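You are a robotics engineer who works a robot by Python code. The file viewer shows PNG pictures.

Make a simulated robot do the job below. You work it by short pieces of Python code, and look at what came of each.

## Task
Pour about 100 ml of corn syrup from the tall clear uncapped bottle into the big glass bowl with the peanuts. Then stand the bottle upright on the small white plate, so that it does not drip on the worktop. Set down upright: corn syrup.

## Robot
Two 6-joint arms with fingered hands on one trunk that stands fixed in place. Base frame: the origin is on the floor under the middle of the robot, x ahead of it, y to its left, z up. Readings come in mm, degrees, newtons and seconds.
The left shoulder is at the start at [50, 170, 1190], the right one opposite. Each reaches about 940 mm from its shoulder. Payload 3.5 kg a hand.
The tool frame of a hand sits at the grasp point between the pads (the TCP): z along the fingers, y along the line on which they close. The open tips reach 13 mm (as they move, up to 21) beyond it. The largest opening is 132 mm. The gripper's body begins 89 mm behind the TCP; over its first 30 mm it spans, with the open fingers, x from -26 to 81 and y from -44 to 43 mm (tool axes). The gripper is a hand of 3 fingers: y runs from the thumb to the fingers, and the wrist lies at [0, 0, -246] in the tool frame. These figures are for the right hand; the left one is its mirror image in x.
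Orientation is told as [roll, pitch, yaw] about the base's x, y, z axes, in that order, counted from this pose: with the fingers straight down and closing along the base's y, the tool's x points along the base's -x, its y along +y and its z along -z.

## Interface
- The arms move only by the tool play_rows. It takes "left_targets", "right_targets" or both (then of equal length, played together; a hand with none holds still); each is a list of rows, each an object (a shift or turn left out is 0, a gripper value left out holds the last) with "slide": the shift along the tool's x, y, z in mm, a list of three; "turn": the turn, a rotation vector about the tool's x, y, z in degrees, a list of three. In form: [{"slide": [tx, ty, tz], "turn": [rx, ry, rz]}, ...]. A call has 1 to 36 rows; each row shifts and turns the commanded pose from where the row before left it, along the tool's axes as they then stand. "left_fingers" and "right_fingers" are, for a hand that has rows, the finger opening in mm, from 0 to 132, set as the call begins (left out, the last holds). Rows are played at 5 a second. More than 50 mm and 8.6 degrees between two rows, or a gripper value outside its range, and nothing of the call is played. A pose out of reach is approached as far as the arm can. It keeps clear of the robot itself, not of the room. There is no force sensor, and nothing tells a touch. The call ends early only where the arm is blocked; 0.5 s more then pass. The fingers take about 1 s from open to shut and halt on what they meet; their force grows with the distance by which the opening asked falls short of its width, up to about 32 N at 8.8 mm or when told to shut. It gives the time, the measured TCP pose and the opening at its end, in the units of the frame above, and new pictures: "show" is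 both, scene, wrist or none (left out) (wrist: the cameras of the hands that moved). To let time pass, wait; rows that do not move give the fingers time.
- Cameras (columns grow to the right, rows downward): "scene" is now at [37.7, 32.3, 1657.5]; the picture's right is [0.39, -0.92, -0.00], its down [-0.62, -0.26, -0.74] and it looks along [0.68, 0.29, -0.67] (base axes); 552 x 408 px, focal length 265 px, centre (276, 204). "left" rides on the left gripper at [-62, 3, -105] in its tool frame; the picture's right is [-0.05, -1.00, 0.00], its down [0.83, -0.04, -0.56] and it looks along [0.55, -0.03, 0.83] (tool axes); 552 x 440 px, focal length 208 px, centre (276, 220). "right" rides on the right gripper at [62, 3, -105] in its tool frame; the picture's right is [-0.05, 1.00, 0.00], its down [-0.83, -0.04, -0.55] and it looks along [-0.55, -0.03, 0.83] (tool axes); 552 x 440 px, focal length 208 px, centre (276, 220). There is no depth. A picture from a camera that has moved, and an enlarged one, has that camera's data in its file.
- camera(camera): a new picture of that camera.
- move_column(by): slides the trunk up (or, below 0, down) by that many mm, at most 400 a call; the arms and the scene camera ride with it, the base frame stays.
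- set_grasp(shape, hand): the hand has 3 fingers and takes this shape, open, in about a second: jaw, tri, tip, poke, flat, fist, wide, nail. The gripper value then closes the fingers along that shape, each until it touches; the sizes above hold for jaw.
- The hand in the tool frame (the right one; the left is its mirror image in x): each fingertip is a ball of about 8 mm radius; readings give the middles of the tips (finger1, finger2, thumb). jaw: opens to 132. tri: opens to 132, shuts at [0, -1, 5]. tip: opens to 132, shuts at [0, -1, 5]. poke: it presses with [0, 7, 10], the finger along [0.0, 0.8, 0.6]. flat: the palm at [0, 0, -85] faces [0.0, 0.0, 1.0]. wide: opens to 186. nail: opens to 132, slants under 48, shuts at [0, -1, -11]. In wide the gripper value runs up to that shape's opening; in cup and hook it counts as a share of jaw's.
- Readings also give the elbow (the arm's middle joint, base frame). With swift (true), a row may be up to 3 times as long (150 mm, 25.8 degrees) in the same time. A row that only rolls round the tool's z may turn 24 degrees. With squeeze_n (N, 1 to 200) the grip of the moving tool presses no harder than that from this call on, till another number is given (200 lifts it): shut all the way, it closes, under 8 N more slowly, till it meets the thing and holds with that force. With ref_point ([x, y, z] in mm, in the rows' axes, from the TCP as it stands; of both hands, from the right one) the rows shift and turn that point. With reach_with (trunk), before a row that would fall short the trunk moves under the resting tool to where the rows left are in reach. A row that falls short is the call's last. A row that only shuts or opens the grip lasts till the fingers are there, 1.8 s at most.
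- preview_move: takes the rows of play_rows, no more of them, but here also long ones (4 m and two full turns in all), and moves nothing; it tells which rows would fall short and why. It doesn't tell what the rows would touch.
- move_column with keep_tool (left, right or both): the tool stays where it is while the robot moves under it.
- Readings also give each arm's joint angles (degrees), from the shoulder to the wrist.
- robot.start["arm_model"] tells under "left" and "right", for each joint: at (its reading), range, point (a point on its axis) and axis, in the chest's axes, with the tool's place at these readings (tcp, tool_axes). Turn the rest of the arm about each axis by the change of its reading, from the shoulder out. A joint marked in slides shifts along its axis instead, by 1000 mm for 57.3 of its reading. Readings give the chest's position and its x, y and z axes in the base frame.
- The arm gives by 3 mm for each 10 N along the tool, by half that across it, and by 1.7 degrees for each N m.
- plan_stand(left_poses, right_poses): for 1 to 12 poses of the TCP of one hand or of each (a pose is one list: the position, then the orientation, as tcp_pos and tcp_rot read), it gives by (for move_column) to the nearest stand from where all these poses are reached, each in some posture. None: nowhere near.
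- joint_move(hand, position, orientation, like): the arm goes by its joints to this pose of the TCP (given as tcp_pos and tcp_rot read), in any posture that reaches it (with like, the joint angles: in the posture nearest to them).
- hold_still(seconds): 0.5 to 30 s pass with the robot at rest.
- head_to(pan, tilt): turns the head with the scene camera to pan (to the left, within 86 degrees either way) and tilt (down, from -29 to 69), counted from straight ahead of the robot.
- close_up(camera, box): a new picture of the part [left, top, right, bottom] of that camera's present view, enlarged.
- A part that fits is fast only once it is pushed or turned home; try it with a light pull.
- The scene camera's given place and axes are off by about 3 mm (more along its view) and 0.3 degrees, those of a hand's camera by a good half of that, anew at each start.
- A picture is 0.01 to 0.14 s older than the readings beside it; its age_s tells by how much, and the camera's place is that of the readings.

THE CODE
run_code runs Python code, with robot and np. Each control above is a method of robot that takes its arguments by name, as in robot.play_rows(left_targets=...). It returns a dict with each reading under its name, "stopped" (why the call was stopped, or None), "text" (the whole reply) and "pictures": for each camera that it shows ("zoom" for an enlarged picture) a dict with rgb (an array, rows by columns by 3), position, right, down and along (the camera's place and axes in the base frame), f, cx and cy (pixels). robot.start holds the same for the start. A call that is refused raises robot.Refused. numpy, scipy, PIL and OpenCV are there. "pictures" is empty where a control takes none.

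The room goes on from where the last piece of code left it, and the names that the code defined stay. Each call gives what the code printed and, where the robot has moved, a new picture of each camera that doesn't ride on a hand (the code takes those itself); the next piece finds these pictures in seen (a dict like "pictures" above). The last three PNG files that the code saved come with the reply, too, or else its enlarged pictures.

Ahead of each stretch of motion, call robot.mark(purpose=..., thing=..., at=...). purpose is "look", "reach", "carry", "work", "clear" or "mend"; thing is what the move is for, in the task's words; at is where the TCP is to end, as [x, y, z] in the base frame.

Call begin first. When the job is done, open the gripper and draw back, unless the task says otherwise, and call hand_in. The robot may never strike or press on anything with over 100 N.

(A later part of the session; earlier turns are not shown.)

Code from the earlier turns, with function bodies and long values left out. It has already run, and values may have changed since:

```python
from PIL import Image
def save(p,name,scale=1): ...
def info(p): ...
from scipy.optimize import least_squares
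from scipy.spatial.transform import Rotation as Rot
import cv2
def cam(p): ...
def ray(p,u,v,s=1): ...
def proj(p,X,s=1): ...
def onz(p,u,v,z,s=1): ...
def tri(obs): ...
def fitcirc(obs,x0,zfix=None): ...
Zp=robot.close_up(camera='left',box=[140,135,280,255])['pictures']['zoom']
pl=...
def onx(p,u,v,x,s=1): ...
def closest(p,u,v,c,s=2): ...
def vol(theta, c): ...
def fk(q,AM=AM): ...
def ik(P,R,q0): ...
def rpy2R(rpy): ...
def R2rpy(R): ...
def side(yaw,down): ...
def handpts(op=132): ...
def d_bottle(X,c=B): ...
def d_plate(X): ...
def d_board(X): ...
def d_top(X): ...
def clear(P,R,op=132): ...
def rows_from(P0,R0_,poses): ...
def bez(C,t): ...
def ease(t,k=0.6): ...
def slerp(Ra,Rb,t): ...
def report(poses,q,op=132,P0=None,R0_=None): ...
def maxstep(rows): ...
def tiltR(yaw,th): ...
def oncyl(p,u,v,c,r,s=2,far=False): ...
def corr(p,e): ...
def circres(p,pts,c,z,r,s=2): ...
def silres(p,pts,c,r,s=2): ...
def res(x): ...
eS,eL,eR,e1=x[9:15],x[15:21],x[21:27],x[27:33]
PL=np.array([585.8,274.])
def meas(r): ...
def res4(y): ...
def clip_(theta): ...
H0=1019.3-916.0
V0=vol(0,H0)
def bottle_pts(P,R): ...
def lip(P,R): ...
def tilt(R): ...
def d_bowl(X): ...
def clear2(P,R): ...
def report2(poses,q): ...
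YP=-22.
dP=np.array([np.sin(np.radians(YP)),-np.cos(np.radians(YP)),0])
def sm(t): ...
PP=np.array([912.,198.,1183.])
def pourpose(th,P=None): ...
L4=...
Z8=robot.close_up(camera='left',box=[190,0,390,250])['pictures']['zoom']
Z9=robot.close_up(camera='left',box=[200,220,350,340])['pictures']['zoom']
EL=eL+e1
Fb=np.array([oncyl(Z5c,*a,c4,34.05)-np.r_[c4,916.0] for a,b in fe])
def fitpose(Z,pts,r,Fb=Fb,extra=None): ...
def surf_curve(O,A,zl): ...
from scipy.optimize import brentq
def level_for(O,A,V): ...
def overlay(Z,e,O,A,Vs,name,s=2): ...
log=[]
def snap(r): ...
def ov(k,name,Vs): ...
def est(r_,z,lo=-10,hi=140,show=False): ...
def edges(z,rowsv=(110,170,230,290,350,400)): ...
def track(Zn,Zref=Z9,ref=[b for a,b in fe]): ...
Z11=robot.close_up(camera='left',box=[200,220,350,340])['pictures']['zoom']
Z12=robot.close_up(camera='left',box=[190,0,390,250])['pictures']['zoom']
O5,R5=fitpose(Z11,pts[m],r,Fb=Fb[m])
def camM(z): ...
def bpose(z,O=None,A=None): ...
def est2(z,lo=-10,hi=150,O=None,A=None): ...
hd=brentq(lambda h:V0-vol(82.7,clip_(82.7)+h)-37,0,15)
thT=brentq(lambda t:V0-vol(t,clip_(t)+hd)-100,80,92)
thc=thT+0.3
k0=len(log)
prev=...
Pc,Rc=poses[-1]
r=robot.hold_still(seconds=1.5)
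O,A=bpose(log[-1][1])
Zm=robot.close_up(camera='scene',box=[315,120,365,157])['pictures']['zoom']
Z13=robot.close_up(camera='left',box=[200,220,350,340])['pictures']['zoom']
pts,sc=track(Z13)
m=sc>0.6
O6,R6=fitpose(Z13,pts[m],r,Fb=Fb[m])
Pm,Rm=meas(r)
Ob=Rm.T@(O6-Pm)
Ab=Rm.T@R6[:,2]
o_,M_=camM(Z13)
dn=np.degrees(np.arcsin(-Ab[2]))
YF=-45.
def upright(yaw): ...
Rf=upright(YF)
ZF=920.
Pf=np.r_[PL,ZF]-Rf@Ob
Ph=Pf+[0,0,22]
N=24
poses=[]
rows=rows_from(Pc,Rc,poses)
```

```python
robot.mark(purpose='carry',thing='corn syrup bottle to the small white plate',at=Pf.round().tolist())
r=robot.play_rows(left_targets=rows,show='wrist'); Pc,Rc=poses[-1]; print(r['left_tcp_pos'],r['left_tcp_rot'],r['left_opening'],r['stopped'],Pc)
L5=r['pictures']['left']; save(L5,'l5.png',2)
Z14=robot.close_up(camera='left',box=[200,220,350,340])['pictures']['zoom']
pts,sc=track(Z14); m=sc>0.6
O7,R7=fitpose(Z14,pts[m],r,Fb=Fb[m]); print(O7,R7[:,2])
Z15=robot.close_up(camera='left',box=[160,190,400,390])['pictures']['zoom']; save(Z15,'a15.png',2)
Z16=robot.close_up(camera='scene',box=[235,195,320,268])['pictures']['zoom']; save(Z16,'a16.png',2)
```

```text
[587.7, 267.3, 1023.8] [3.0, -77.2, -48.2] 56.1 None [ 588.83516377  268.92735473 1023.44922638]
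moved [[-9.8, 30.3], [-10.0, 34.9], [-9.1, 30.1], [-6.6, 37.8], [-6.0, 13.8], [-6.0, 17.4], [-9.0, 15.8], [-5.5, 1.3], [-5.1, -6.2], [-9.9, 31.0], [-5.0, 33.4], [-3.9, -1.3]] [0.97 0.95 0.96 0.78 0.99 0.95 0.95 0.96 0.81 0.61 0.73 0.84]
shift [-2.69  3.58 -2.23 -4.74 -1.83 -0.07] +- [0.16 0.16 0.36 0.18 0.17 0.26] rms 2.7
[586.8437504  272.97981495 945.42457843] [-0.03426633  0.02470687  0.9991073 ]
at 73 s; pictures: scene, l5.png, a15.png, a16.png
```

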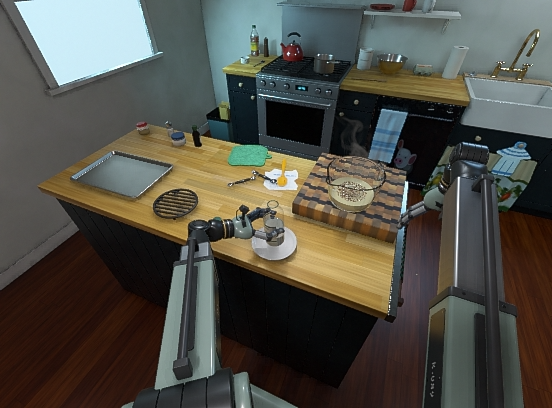

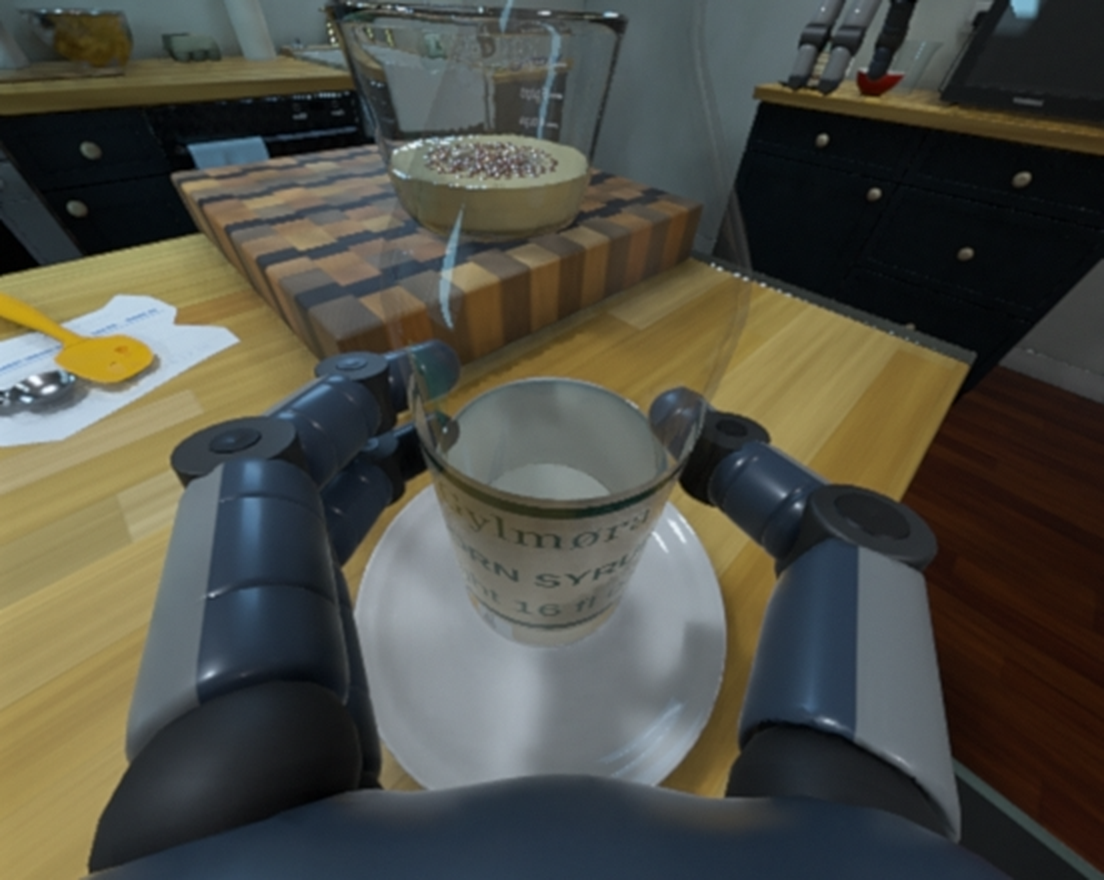

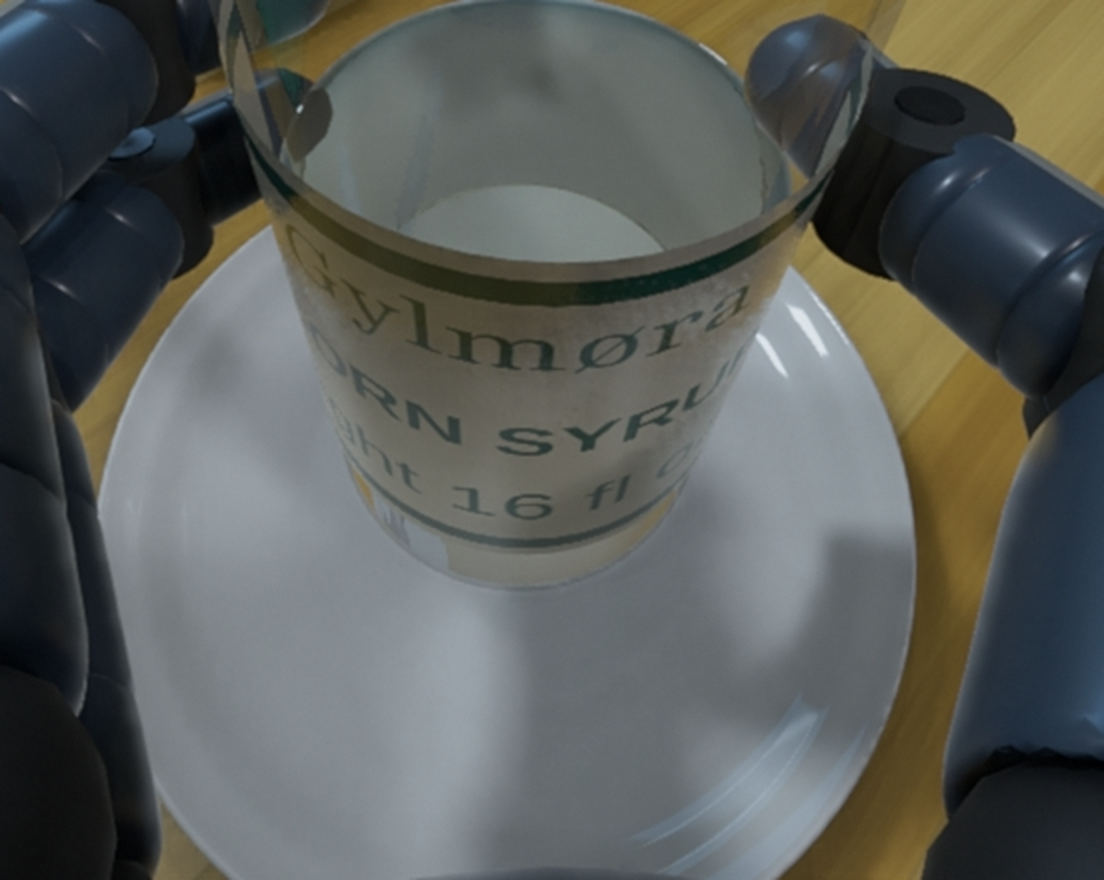

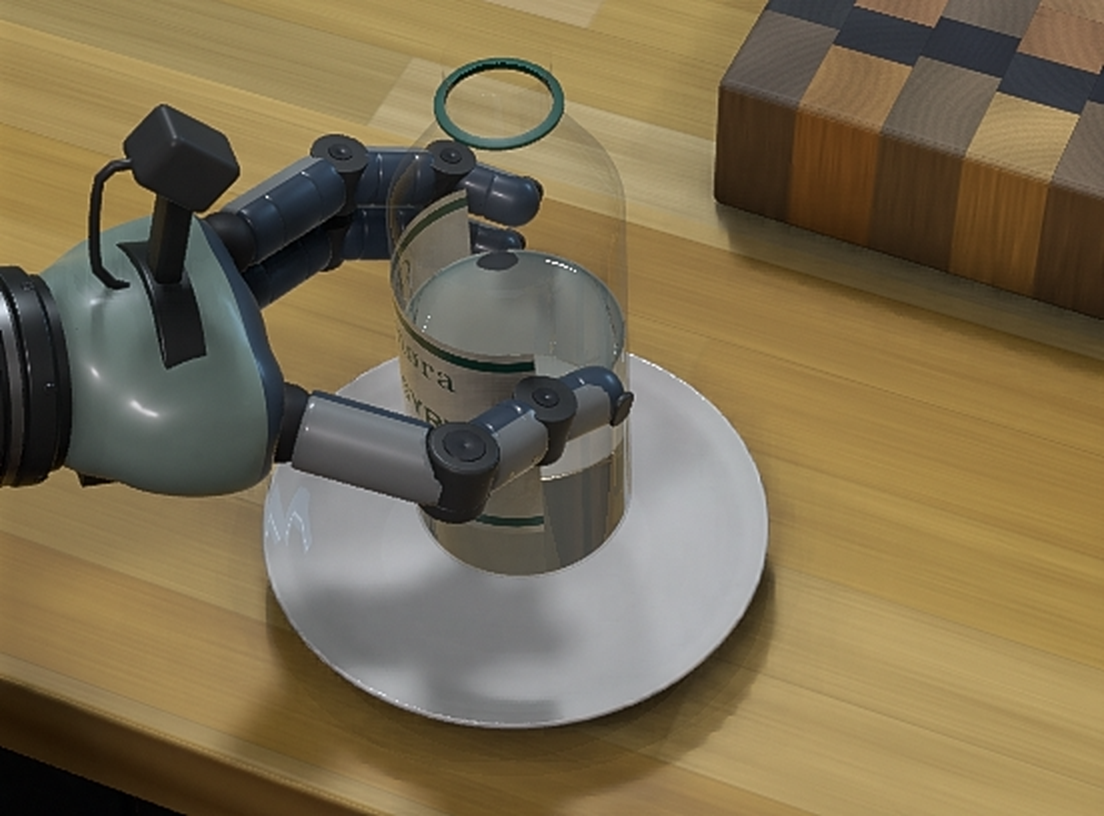

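```python
p15=[(270,228),(190,300),(130,395),(100,500),(160,790),(220,875),(795,270),(860,365),(905,470),(916,580),(890,710),(830,830),(790,875)]
p16=[(385,363),(320,402),(263,530),(300,635),(400,705),(520,727),(640,700),(735,620),(768,510),(735,420),(640,356)]
print(fitcirc([(corr(Z15,EL),p15,2),(corr(Z16,eS),p16,2),(corr(Zp,eL),pl,2)],[586,274,930,79]))
print(fitcirc([(corr(Z15,EL),p15,2),(corr(Z16,eS),p16,2)],[586,274,930,79]))
print(fitcirc([(corr(Z15,EL),p15,2)],[586,274,930,79],zfix=929.5))
Z17=robot.close_up(camera='left',box=[200,170,360,270])['pictures']['zoom']
def ring_overlay(Z,e,O,A,Vs,name):
    im=np.array(Image.fromarray(np.asarray(Z['rgb']).astype(np.uint8)).resize((Z['rgb'].shape[1]*2,Z['rgb'].shape[0]*2),Image.LANCZOS)); an=np.linspace(0,2*np.pi,150)
    for V,col in zip(Vs,[(255,0,0),(0,255,0),(0,128,255)]):
        C=O+A*(H0-(V0-V)/(np.pi*33**2/1000))
        for u,v in proj(corr(Z,e),C+np.c_[33*np.cos(an),33*np.sin(an),0*an],2): cv2.circle(im,(int(round(u)),int(round(v))),1,col,-1)
    Image.fromarray(im).save(name)
ring_overlay(Z17,EL,O7,R7[:,2],[V0-90,V0-100,V0-110],'o17.png')
print('base scene',fitcirc([(corr(Z16,eS),[(430,530),(470,565),(520,576),(580,560),(620,525)],2),(corr(Z15,EL),[(370,510),(440,572),(525,590),(610,570),(675,510)],2)],[586,274,945,33]))
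```

```text
(array([586.2, 274.6, 929.6,  79.5]), array([-0.1,  0.3,  0.4,  0.1, -0.1,  0.9, -0.5, -1.9, -0.7, -0.6, -0.5,
        0.6,  0.7, -0.9,  0.8, -0.2,  0.2, -0.1,  0.2, -0.1, -1.2,  0. ,
        2. ,  0.1, -1.9, -0.6, -0.6,  0.1,  0.4,  0.9,  0.4,  0.8,  0. ,
        0.7,  0.4, -0.2]))
(array([586.6, 274.9, 929. ,  79.6]), array([-0.3,  0. ,  0. , -0.4, -0.4,  0.5,  0.2, -1.2, -0.1, -0. , -0. ,
        0.9,  0.9, -1.1,  0.5, -0.4,  0. , -0.2,  0.2, -0. , -1.1,  0.1,
        2. ,  0. ]))
(array([586.1, 275.5, 930. ,  79.3]), array([ 0.1,  0.3,  0.2, -0.4, -0.7,  0.2,  0.6, -1. , -0.1, -0.1, -0.3,
        0.5,  0.6]))
base scene (array([586.4, 272.4, 943.6,  33.6]), array([-1.1,  0.1,  0.5, -0.4, -0.1,  0.2,  0.2, -0. ,  0.2,  0.2]))
at 77 s; pictures: o17.png
```

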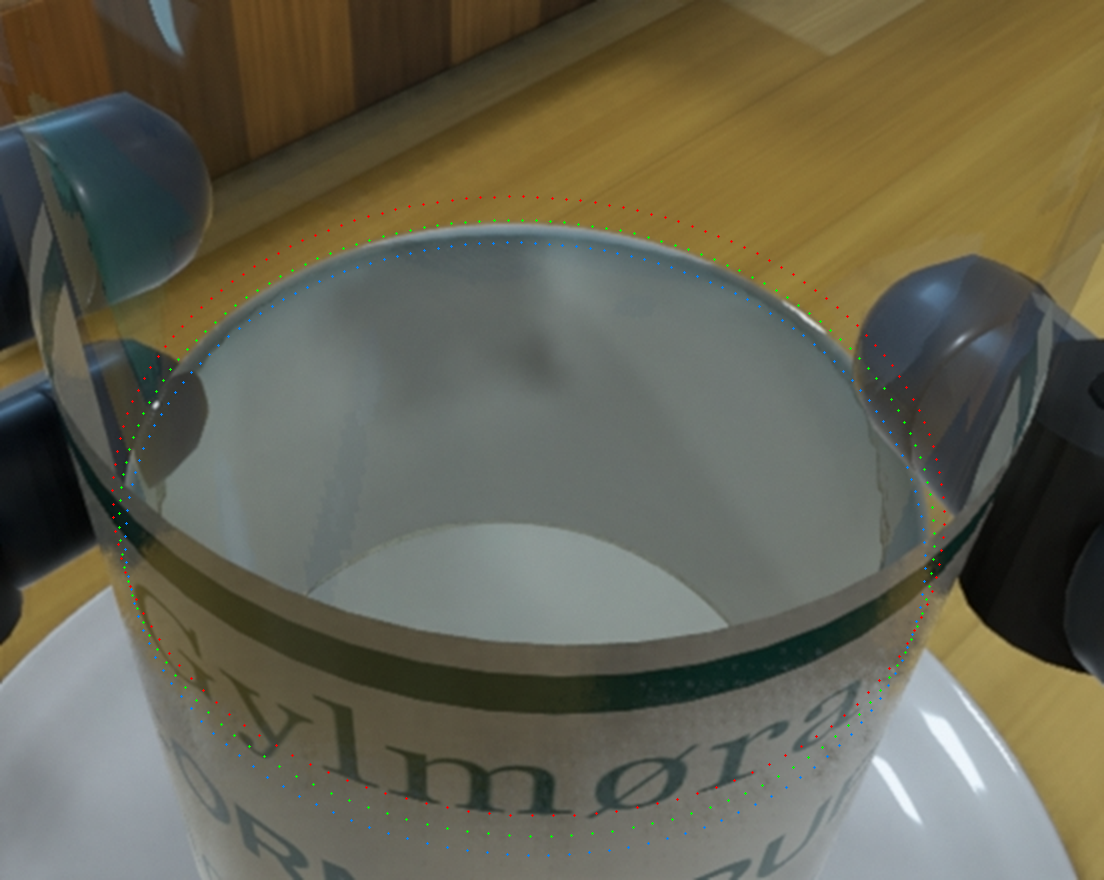

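```python
PL=np.array([586.2,274.6])
a=R7[:,2]; rv=np.cross(a,[0,0,1.]); Pm,Rm=meas(r)
D=np.r_[PL,919.3]-O7
poses=[]
for t,tr in ((0.25,0.4),(0.55,0.85),(0.78,1),(0.92,1),(1,1)):
    Q=Rot.from_rotvec(rv*tr).as_matrix()
    poses.append((O7+Q@(Pc-O7)+D*[tr,tr,t],Q@Rc))
print(poses[-1][0],R2rpy(poses[-1][1]))
r=robot.play_rows(left_targets=rows_from(Pc,Rc,poses),show='wrist'); Pc,Rc=poses[-1]; print(r['left_tcp_pos'],r['left_tcp_rot'],r['left_opening'],r['stopped'])
Z18=robot.close_up(camera='left',box=[200,220,350,340])['pictures']['zoom']
pts14=pts.copy()
pts2,sc2=track(Z18,Z14,[tuple(int(round(x)) for x in p) for p in pts14]); pts2=pts2+(pts14-np.round(pts14)); m2=(sc2>0.6)&m
O8,R8=fitpose(Z18,pts2[m2],r,Fb=Fb[m2]); print(O8,R8[:,2])
Z19=robot.close_up(camera='left',box=[160,190,400,390])['pictures']['zoom']; save(Z19,'a15.png',2)
Z20=robot.close_up(camera='scene',box=[235,195,320,268])['pictures']['zoom']; save(Z20,'a16.png',2)
```

```text
[590.86135224 268.62244745 997.08672451] [ -0.10109159 -74.72609393 -44.90944985]
[588.5, 267.4, 1001.1] [0.3, -74.8, -45.6] 56.1 None
moved [[-0.1, -2.6], [0.3, -2.5], [-0.6, -2.3], [-1.1, -3.9], [-1.7, -2.3], [-1.5, -2.5], [-1.1, -1.9], [-2.1, -1.4], [-1.7, -0.8], [0.4, -1.5], [-0.9, -4.0], [-2.1, -1.1]] [0.98 0.96 0.95 0.98 0.99 0.99 1.   0.98 0.85 0.88 0.9  0.98]
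shift [-2.15  1.77 -3.63 -4.76 -2.06 -0.23] +- [0.15 0.16 0.37 0.18 0.17 0.26] rms 2.71
[585.66858012 273.08872486 921.37496225] [-1.25805397e-03  8.52988852e-04  9.99998845e-01]
at 83 s; pictures: scene, a15.png, a16.png
```

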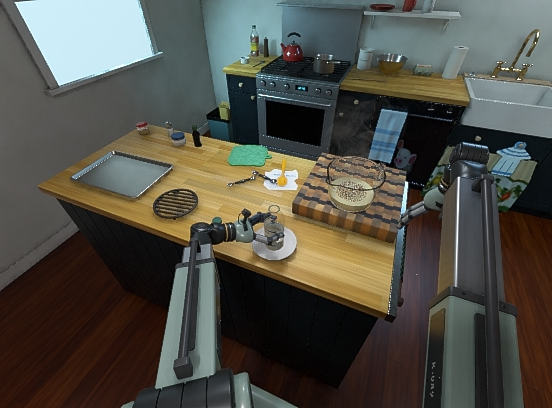

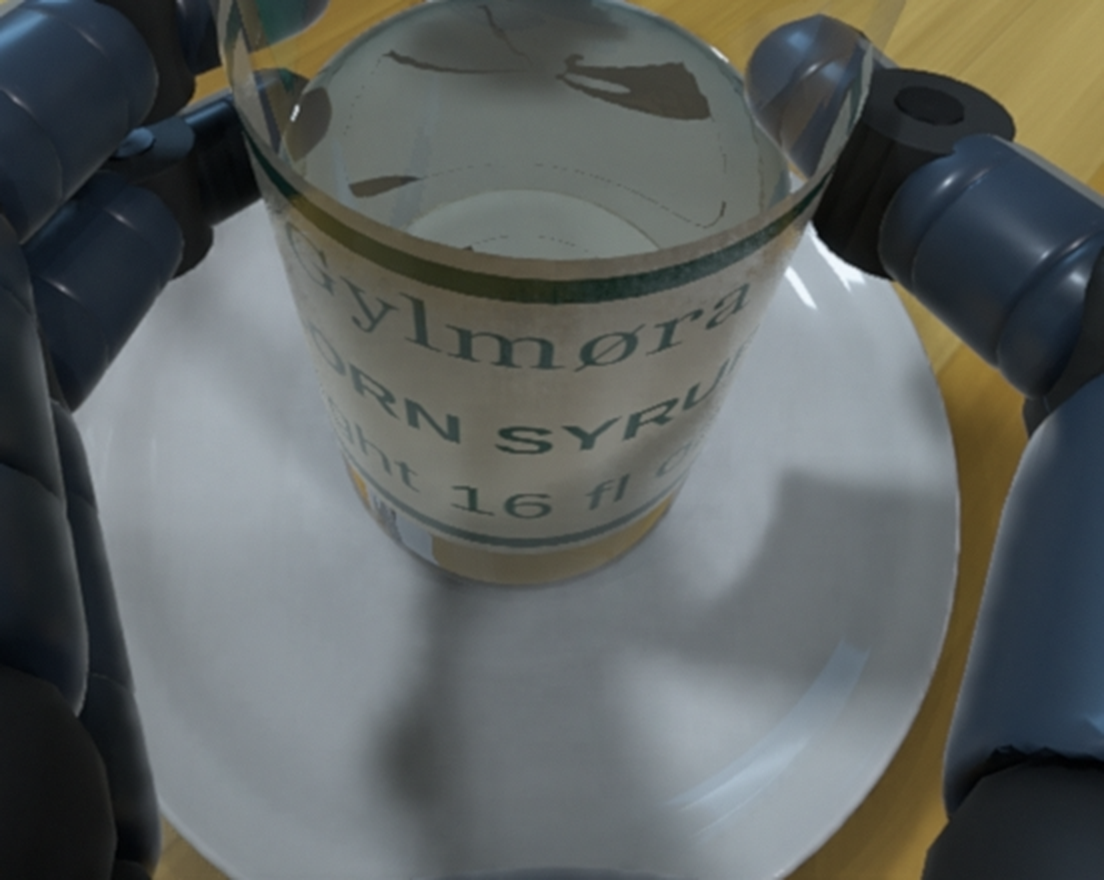

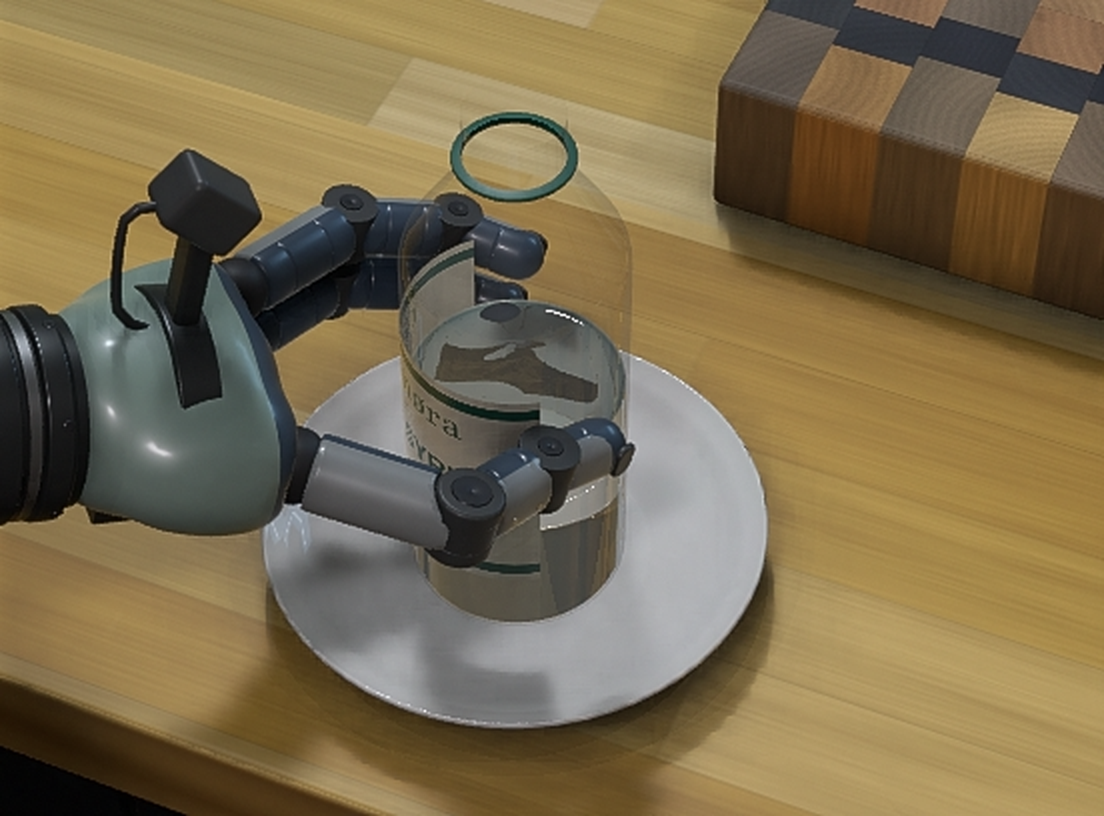

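```python
zt=Rc[:,2]
Pend=Pc-zt*130+[0,0,45]
poses=[]
N=8
for i in range(1,N+1):
    t=ease(i/N,0.8); poses.append((bez([Pc,Pc-zt*90,Pend],t),Rc))
rows=rows_from(Pc,Rc,poses)
qq=np.array(r['left_joint angles'])
for P,R in poses:
    qq,e=ik(P,R,qq); H=handpts(110); X=H[:,:3]@R.T+P; print(P.round(),qq[3].round(1),int(np.min(d_bottle(X,PL)-H[:,3])),int(np.min(X[:,2]-H[:,3])))
pv=robot.preview_move(left_targets=rows)['text']; print(pv)
if 'every row is in reach' in pv:
    robot.mark(purpose='clear',thing='corn syrup bottle',at=Pend.round().tolist())
    r=robot.play_rows(left_targets=[{}],left_fingers=112); print(r['left_opening'],r['left_tcp_pos'])
    if r['left_opening']>100:
        r=robot.play_rows(left_targets=rows,left_fingers=132,show='wrist'); Pc,Rc=poses[-1]; print(r['text'])
        save(r['pictures']['left'],'l6.png',2)
        Z21=robot.close_up(camera='scene',box=[235,195,320,268])['pictures']['zoom']; save(Z21,'a16.png',2)
        Z22=robot.close_up(camera='scene',box=[280,145,410,275])['pictures']['zoom']; save(Z22,'a22.png',2)
```

```text
[ 584.  276. 1000.] 3.0 18 977
[ 570.  289. 1006.] 2.8 19 983
[ 554.  305. 1016.] 2.6 28 993
[ 538.  322. 1029.] 2.4 42 1006
[ 524.  336. 1043.] 2.3 59 1020
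[ 513.  347. 1058.] 2.2 75 1035
[ 506.  354. 1070.] 2.1 86 1047
[ 502.  357. 1076.] 2.1 91 1053
every row is in reach
left fingertips at the last pose, as now bent (base frame): [[532.0, 376.0, 1087.0], [529.0, 382.0, 1064.0], [479.0, 329.0, 1076.0]]
112.7 [590.0, 268.5, 997.5]
time_s: 91.4
left_tcp_pos: [502.6, 357.0, 1075.8]
left_tcp_rot: [-0.3, -74.6, -45.0]
left_opening: 131.9
left_shape: jaw
left_fingertips: [[-11.9, 74.4, 5.3], [12.1, 74.1, 5.3], [0.1, -74.9, 3.9]]
left_joint angles: [51.2, 84.2, 0.0, 2.1, 73.9, -94.7, -7.3]
left_elbow: [272.3, 446.2, 1154.6]
right_tcp_pos: [682.0, -169.2, 1078.8]
right_tcp_rot: [-0.1, 0.0, 0.0]
right_opening: 131.7
right_shape: jaw
right_fingertips: [[12.4, 74.0, 5.3], [-12.1, 74.8, 5.3], [0.1, -74.9, 3.9]]
right_joint angles: [0.0, 102.2, 0.0, 13.0, 0.0, -102.2, -90.0]
right_elbow: [582.9, -172.1, 1306.0]
left joints allow a turn about the tool's z of: [160.0, -180.0]
trunk travel left (down, up): [-675.0, 35.0]
chest position: [0.4, 0.7, 1189.4]
chest axes: [[1.0, 0.0, -0.0001], [0.0, 1.0, -0.0004], [0.0001, 0.0004, 1.0]]
head pan, tilt: [22.7, 42.1]
at 93 s; pictures: scene, l6.png, a16.png, a22.png
```

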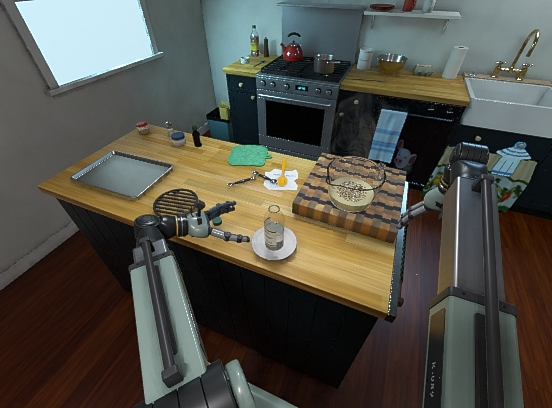

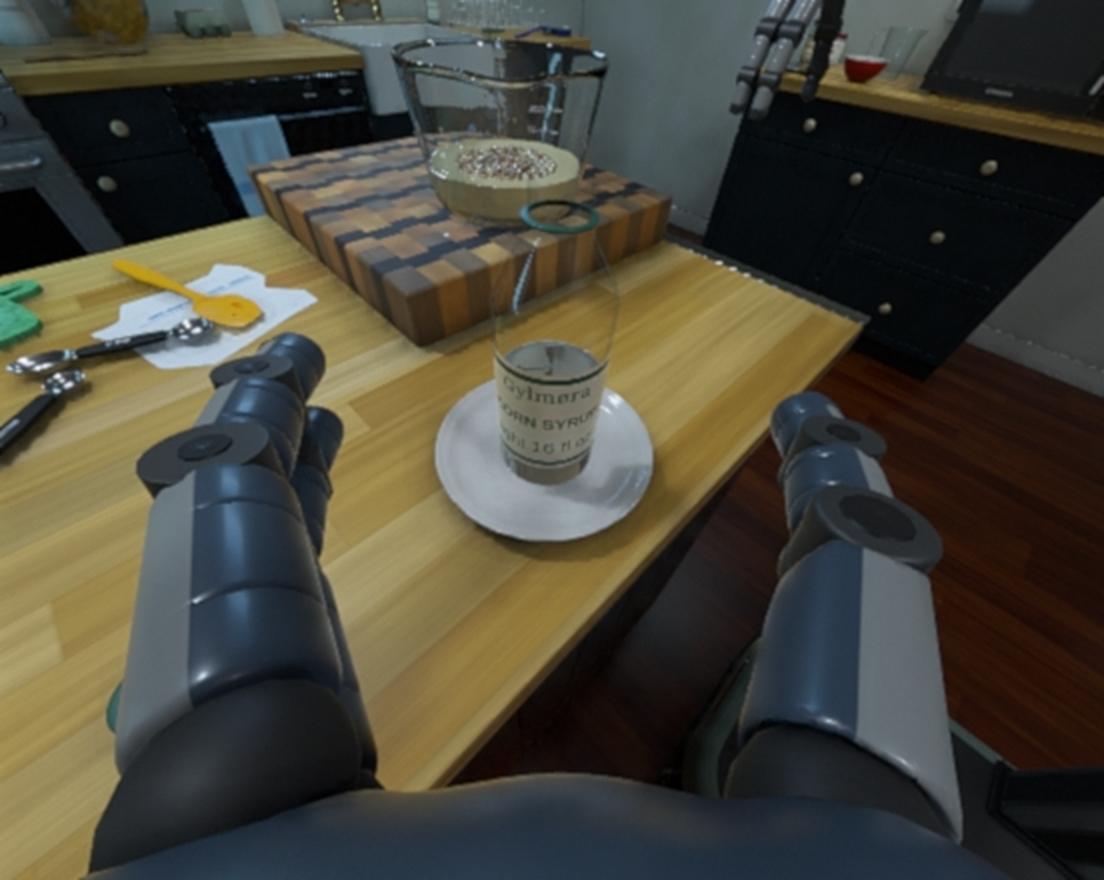

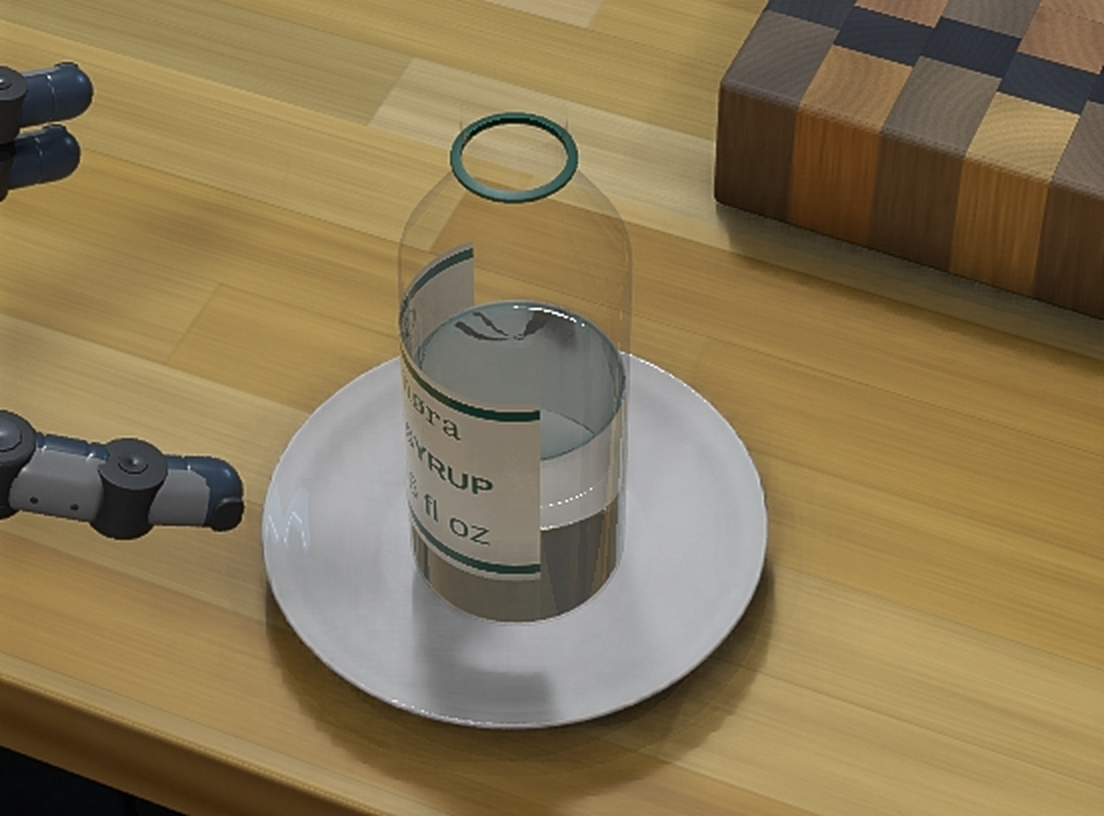

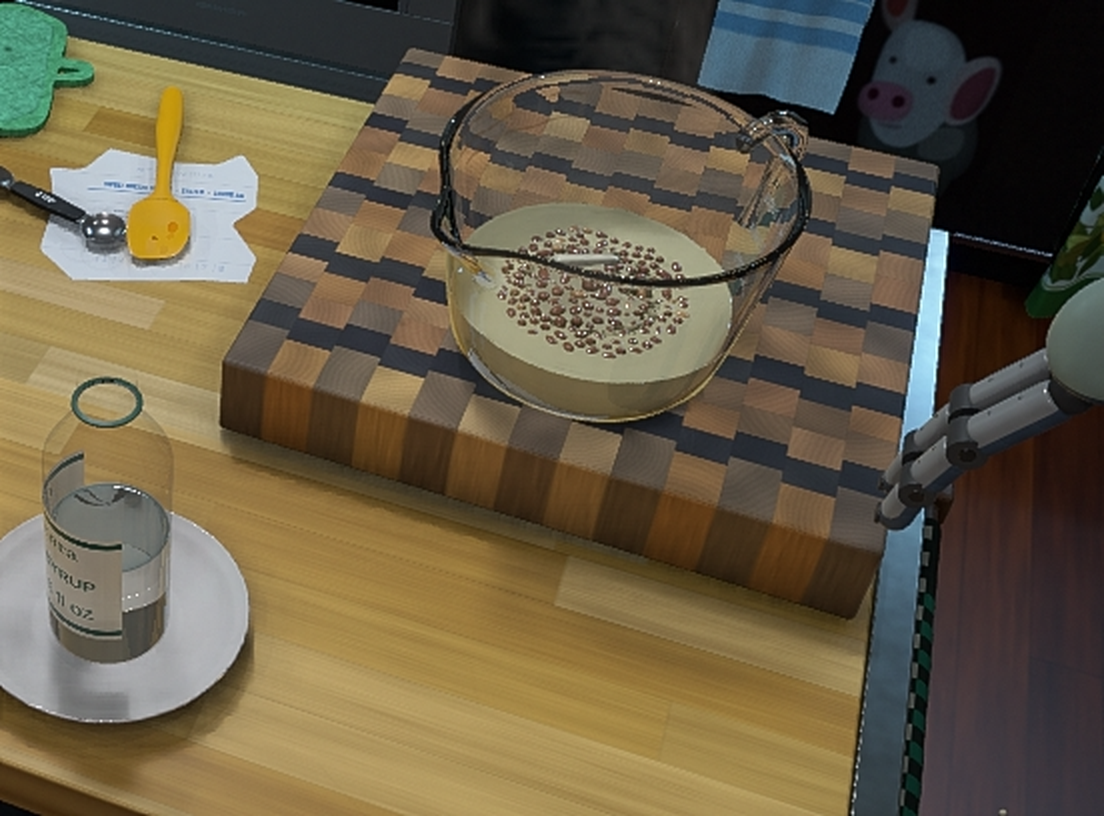

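```python
Z23=robot.close_up(camera='scene',box=[258,212,292,248])['pictures']['zoom']
Zc=corr(Z21,eS)
ringF=[(451,157),(578,157),(514,112),(514,203)]
liqF=[(520,300),(580,312),(620,352),(626,380),(610,425),(575,452),(545,460),(450,319)]
baseF=[(430,583),(470,612),(520,622),(575,607),(612,578)]
def rf(y): return np.r_[circres(Zc,ringF,y[:2],y[2]+165.4,18.1),circres(Zc,baseF,y[:2],y[2],33.7),circres(Zc,liqF,y[:2],y[2]+y[3],32.7)]
s=least_squares(rf,[586,274,921,75]); print(s.x.round(1),np.abs(s.fun).max().round(2),'ml',round((103.9-s.x[3])*np.pi*33**2/1000))
Z24=robot.close_up(camera='left',box=[190,60,350,200])['pictures']['zoom']; save(Z24,'a24.png',2)
```

```text
[586.6 273.6 920.2  73.3] 0.68 ml 105
at 97 s; pictures: a24.png
```

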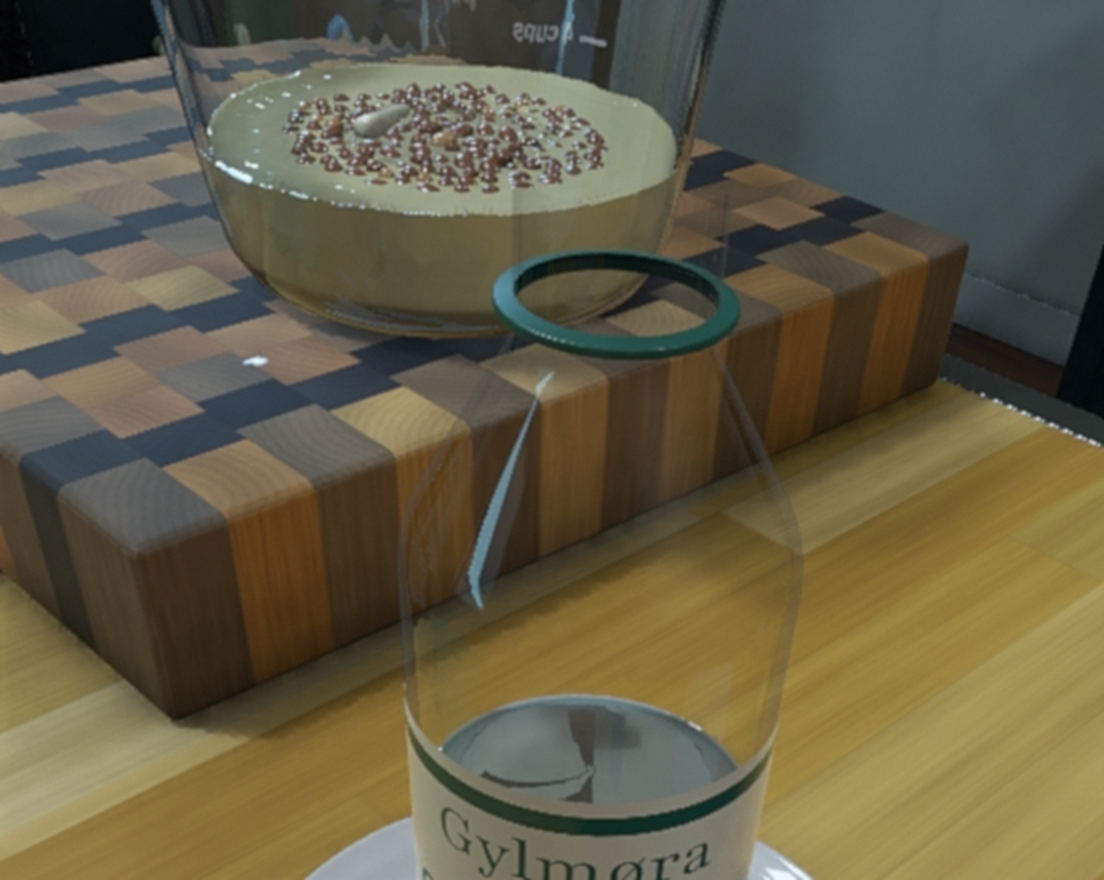

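```python
X=onz(corr(Z24,EL),255,360,972,2); print(X); u,v=proj(corr(Z22,eS),X,1)[0]; 
sc_=robot.camera(camera='scene')['pictures']['scene']; u,v=proj(corr(sc_,eS),X,1)[0]; print(u,v)
Za=robot.close_up(camera='scene',box=[int(u-24),int(v-18),int(u+24),int(v+18)])['pictures']['zoom']; save(Za,'b1.png',2)
Zb_=robot.close_up(camera='left',box=[195,95,255,143])['pictures']['zoom']; save(Zb_,'b2.png',2)
```

```text
[833.70553831 180.28269606 972.        ]
320.3703466288379 195.84027878403577
at 101 s; pictures: b1.png, b2.png
```

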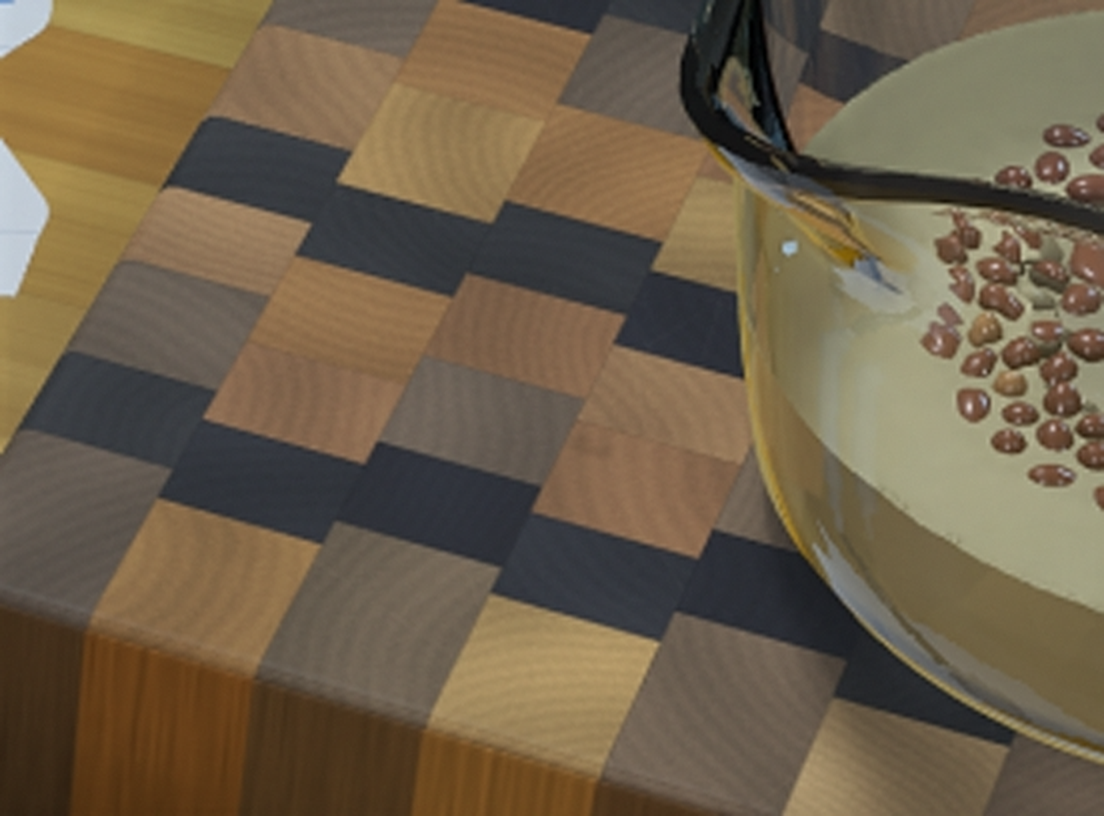

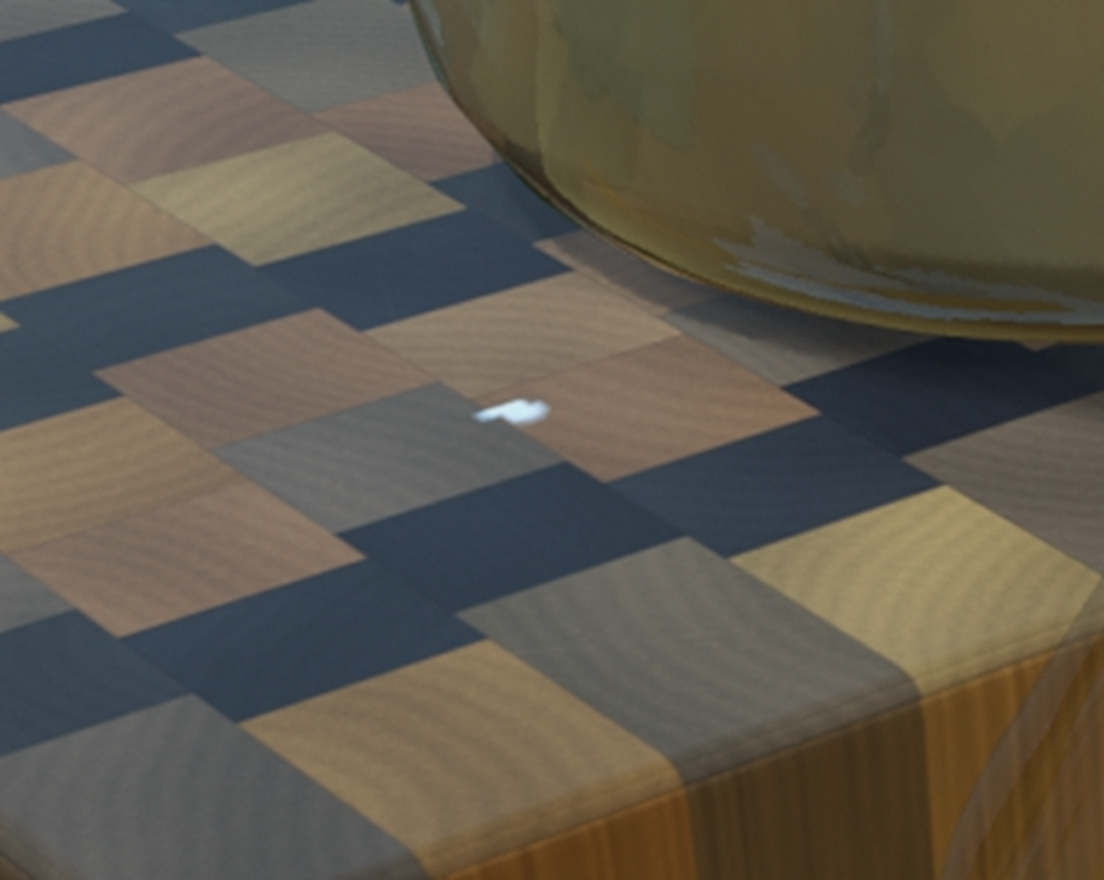

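Request:
hand_in()

```text
Handed in.
```

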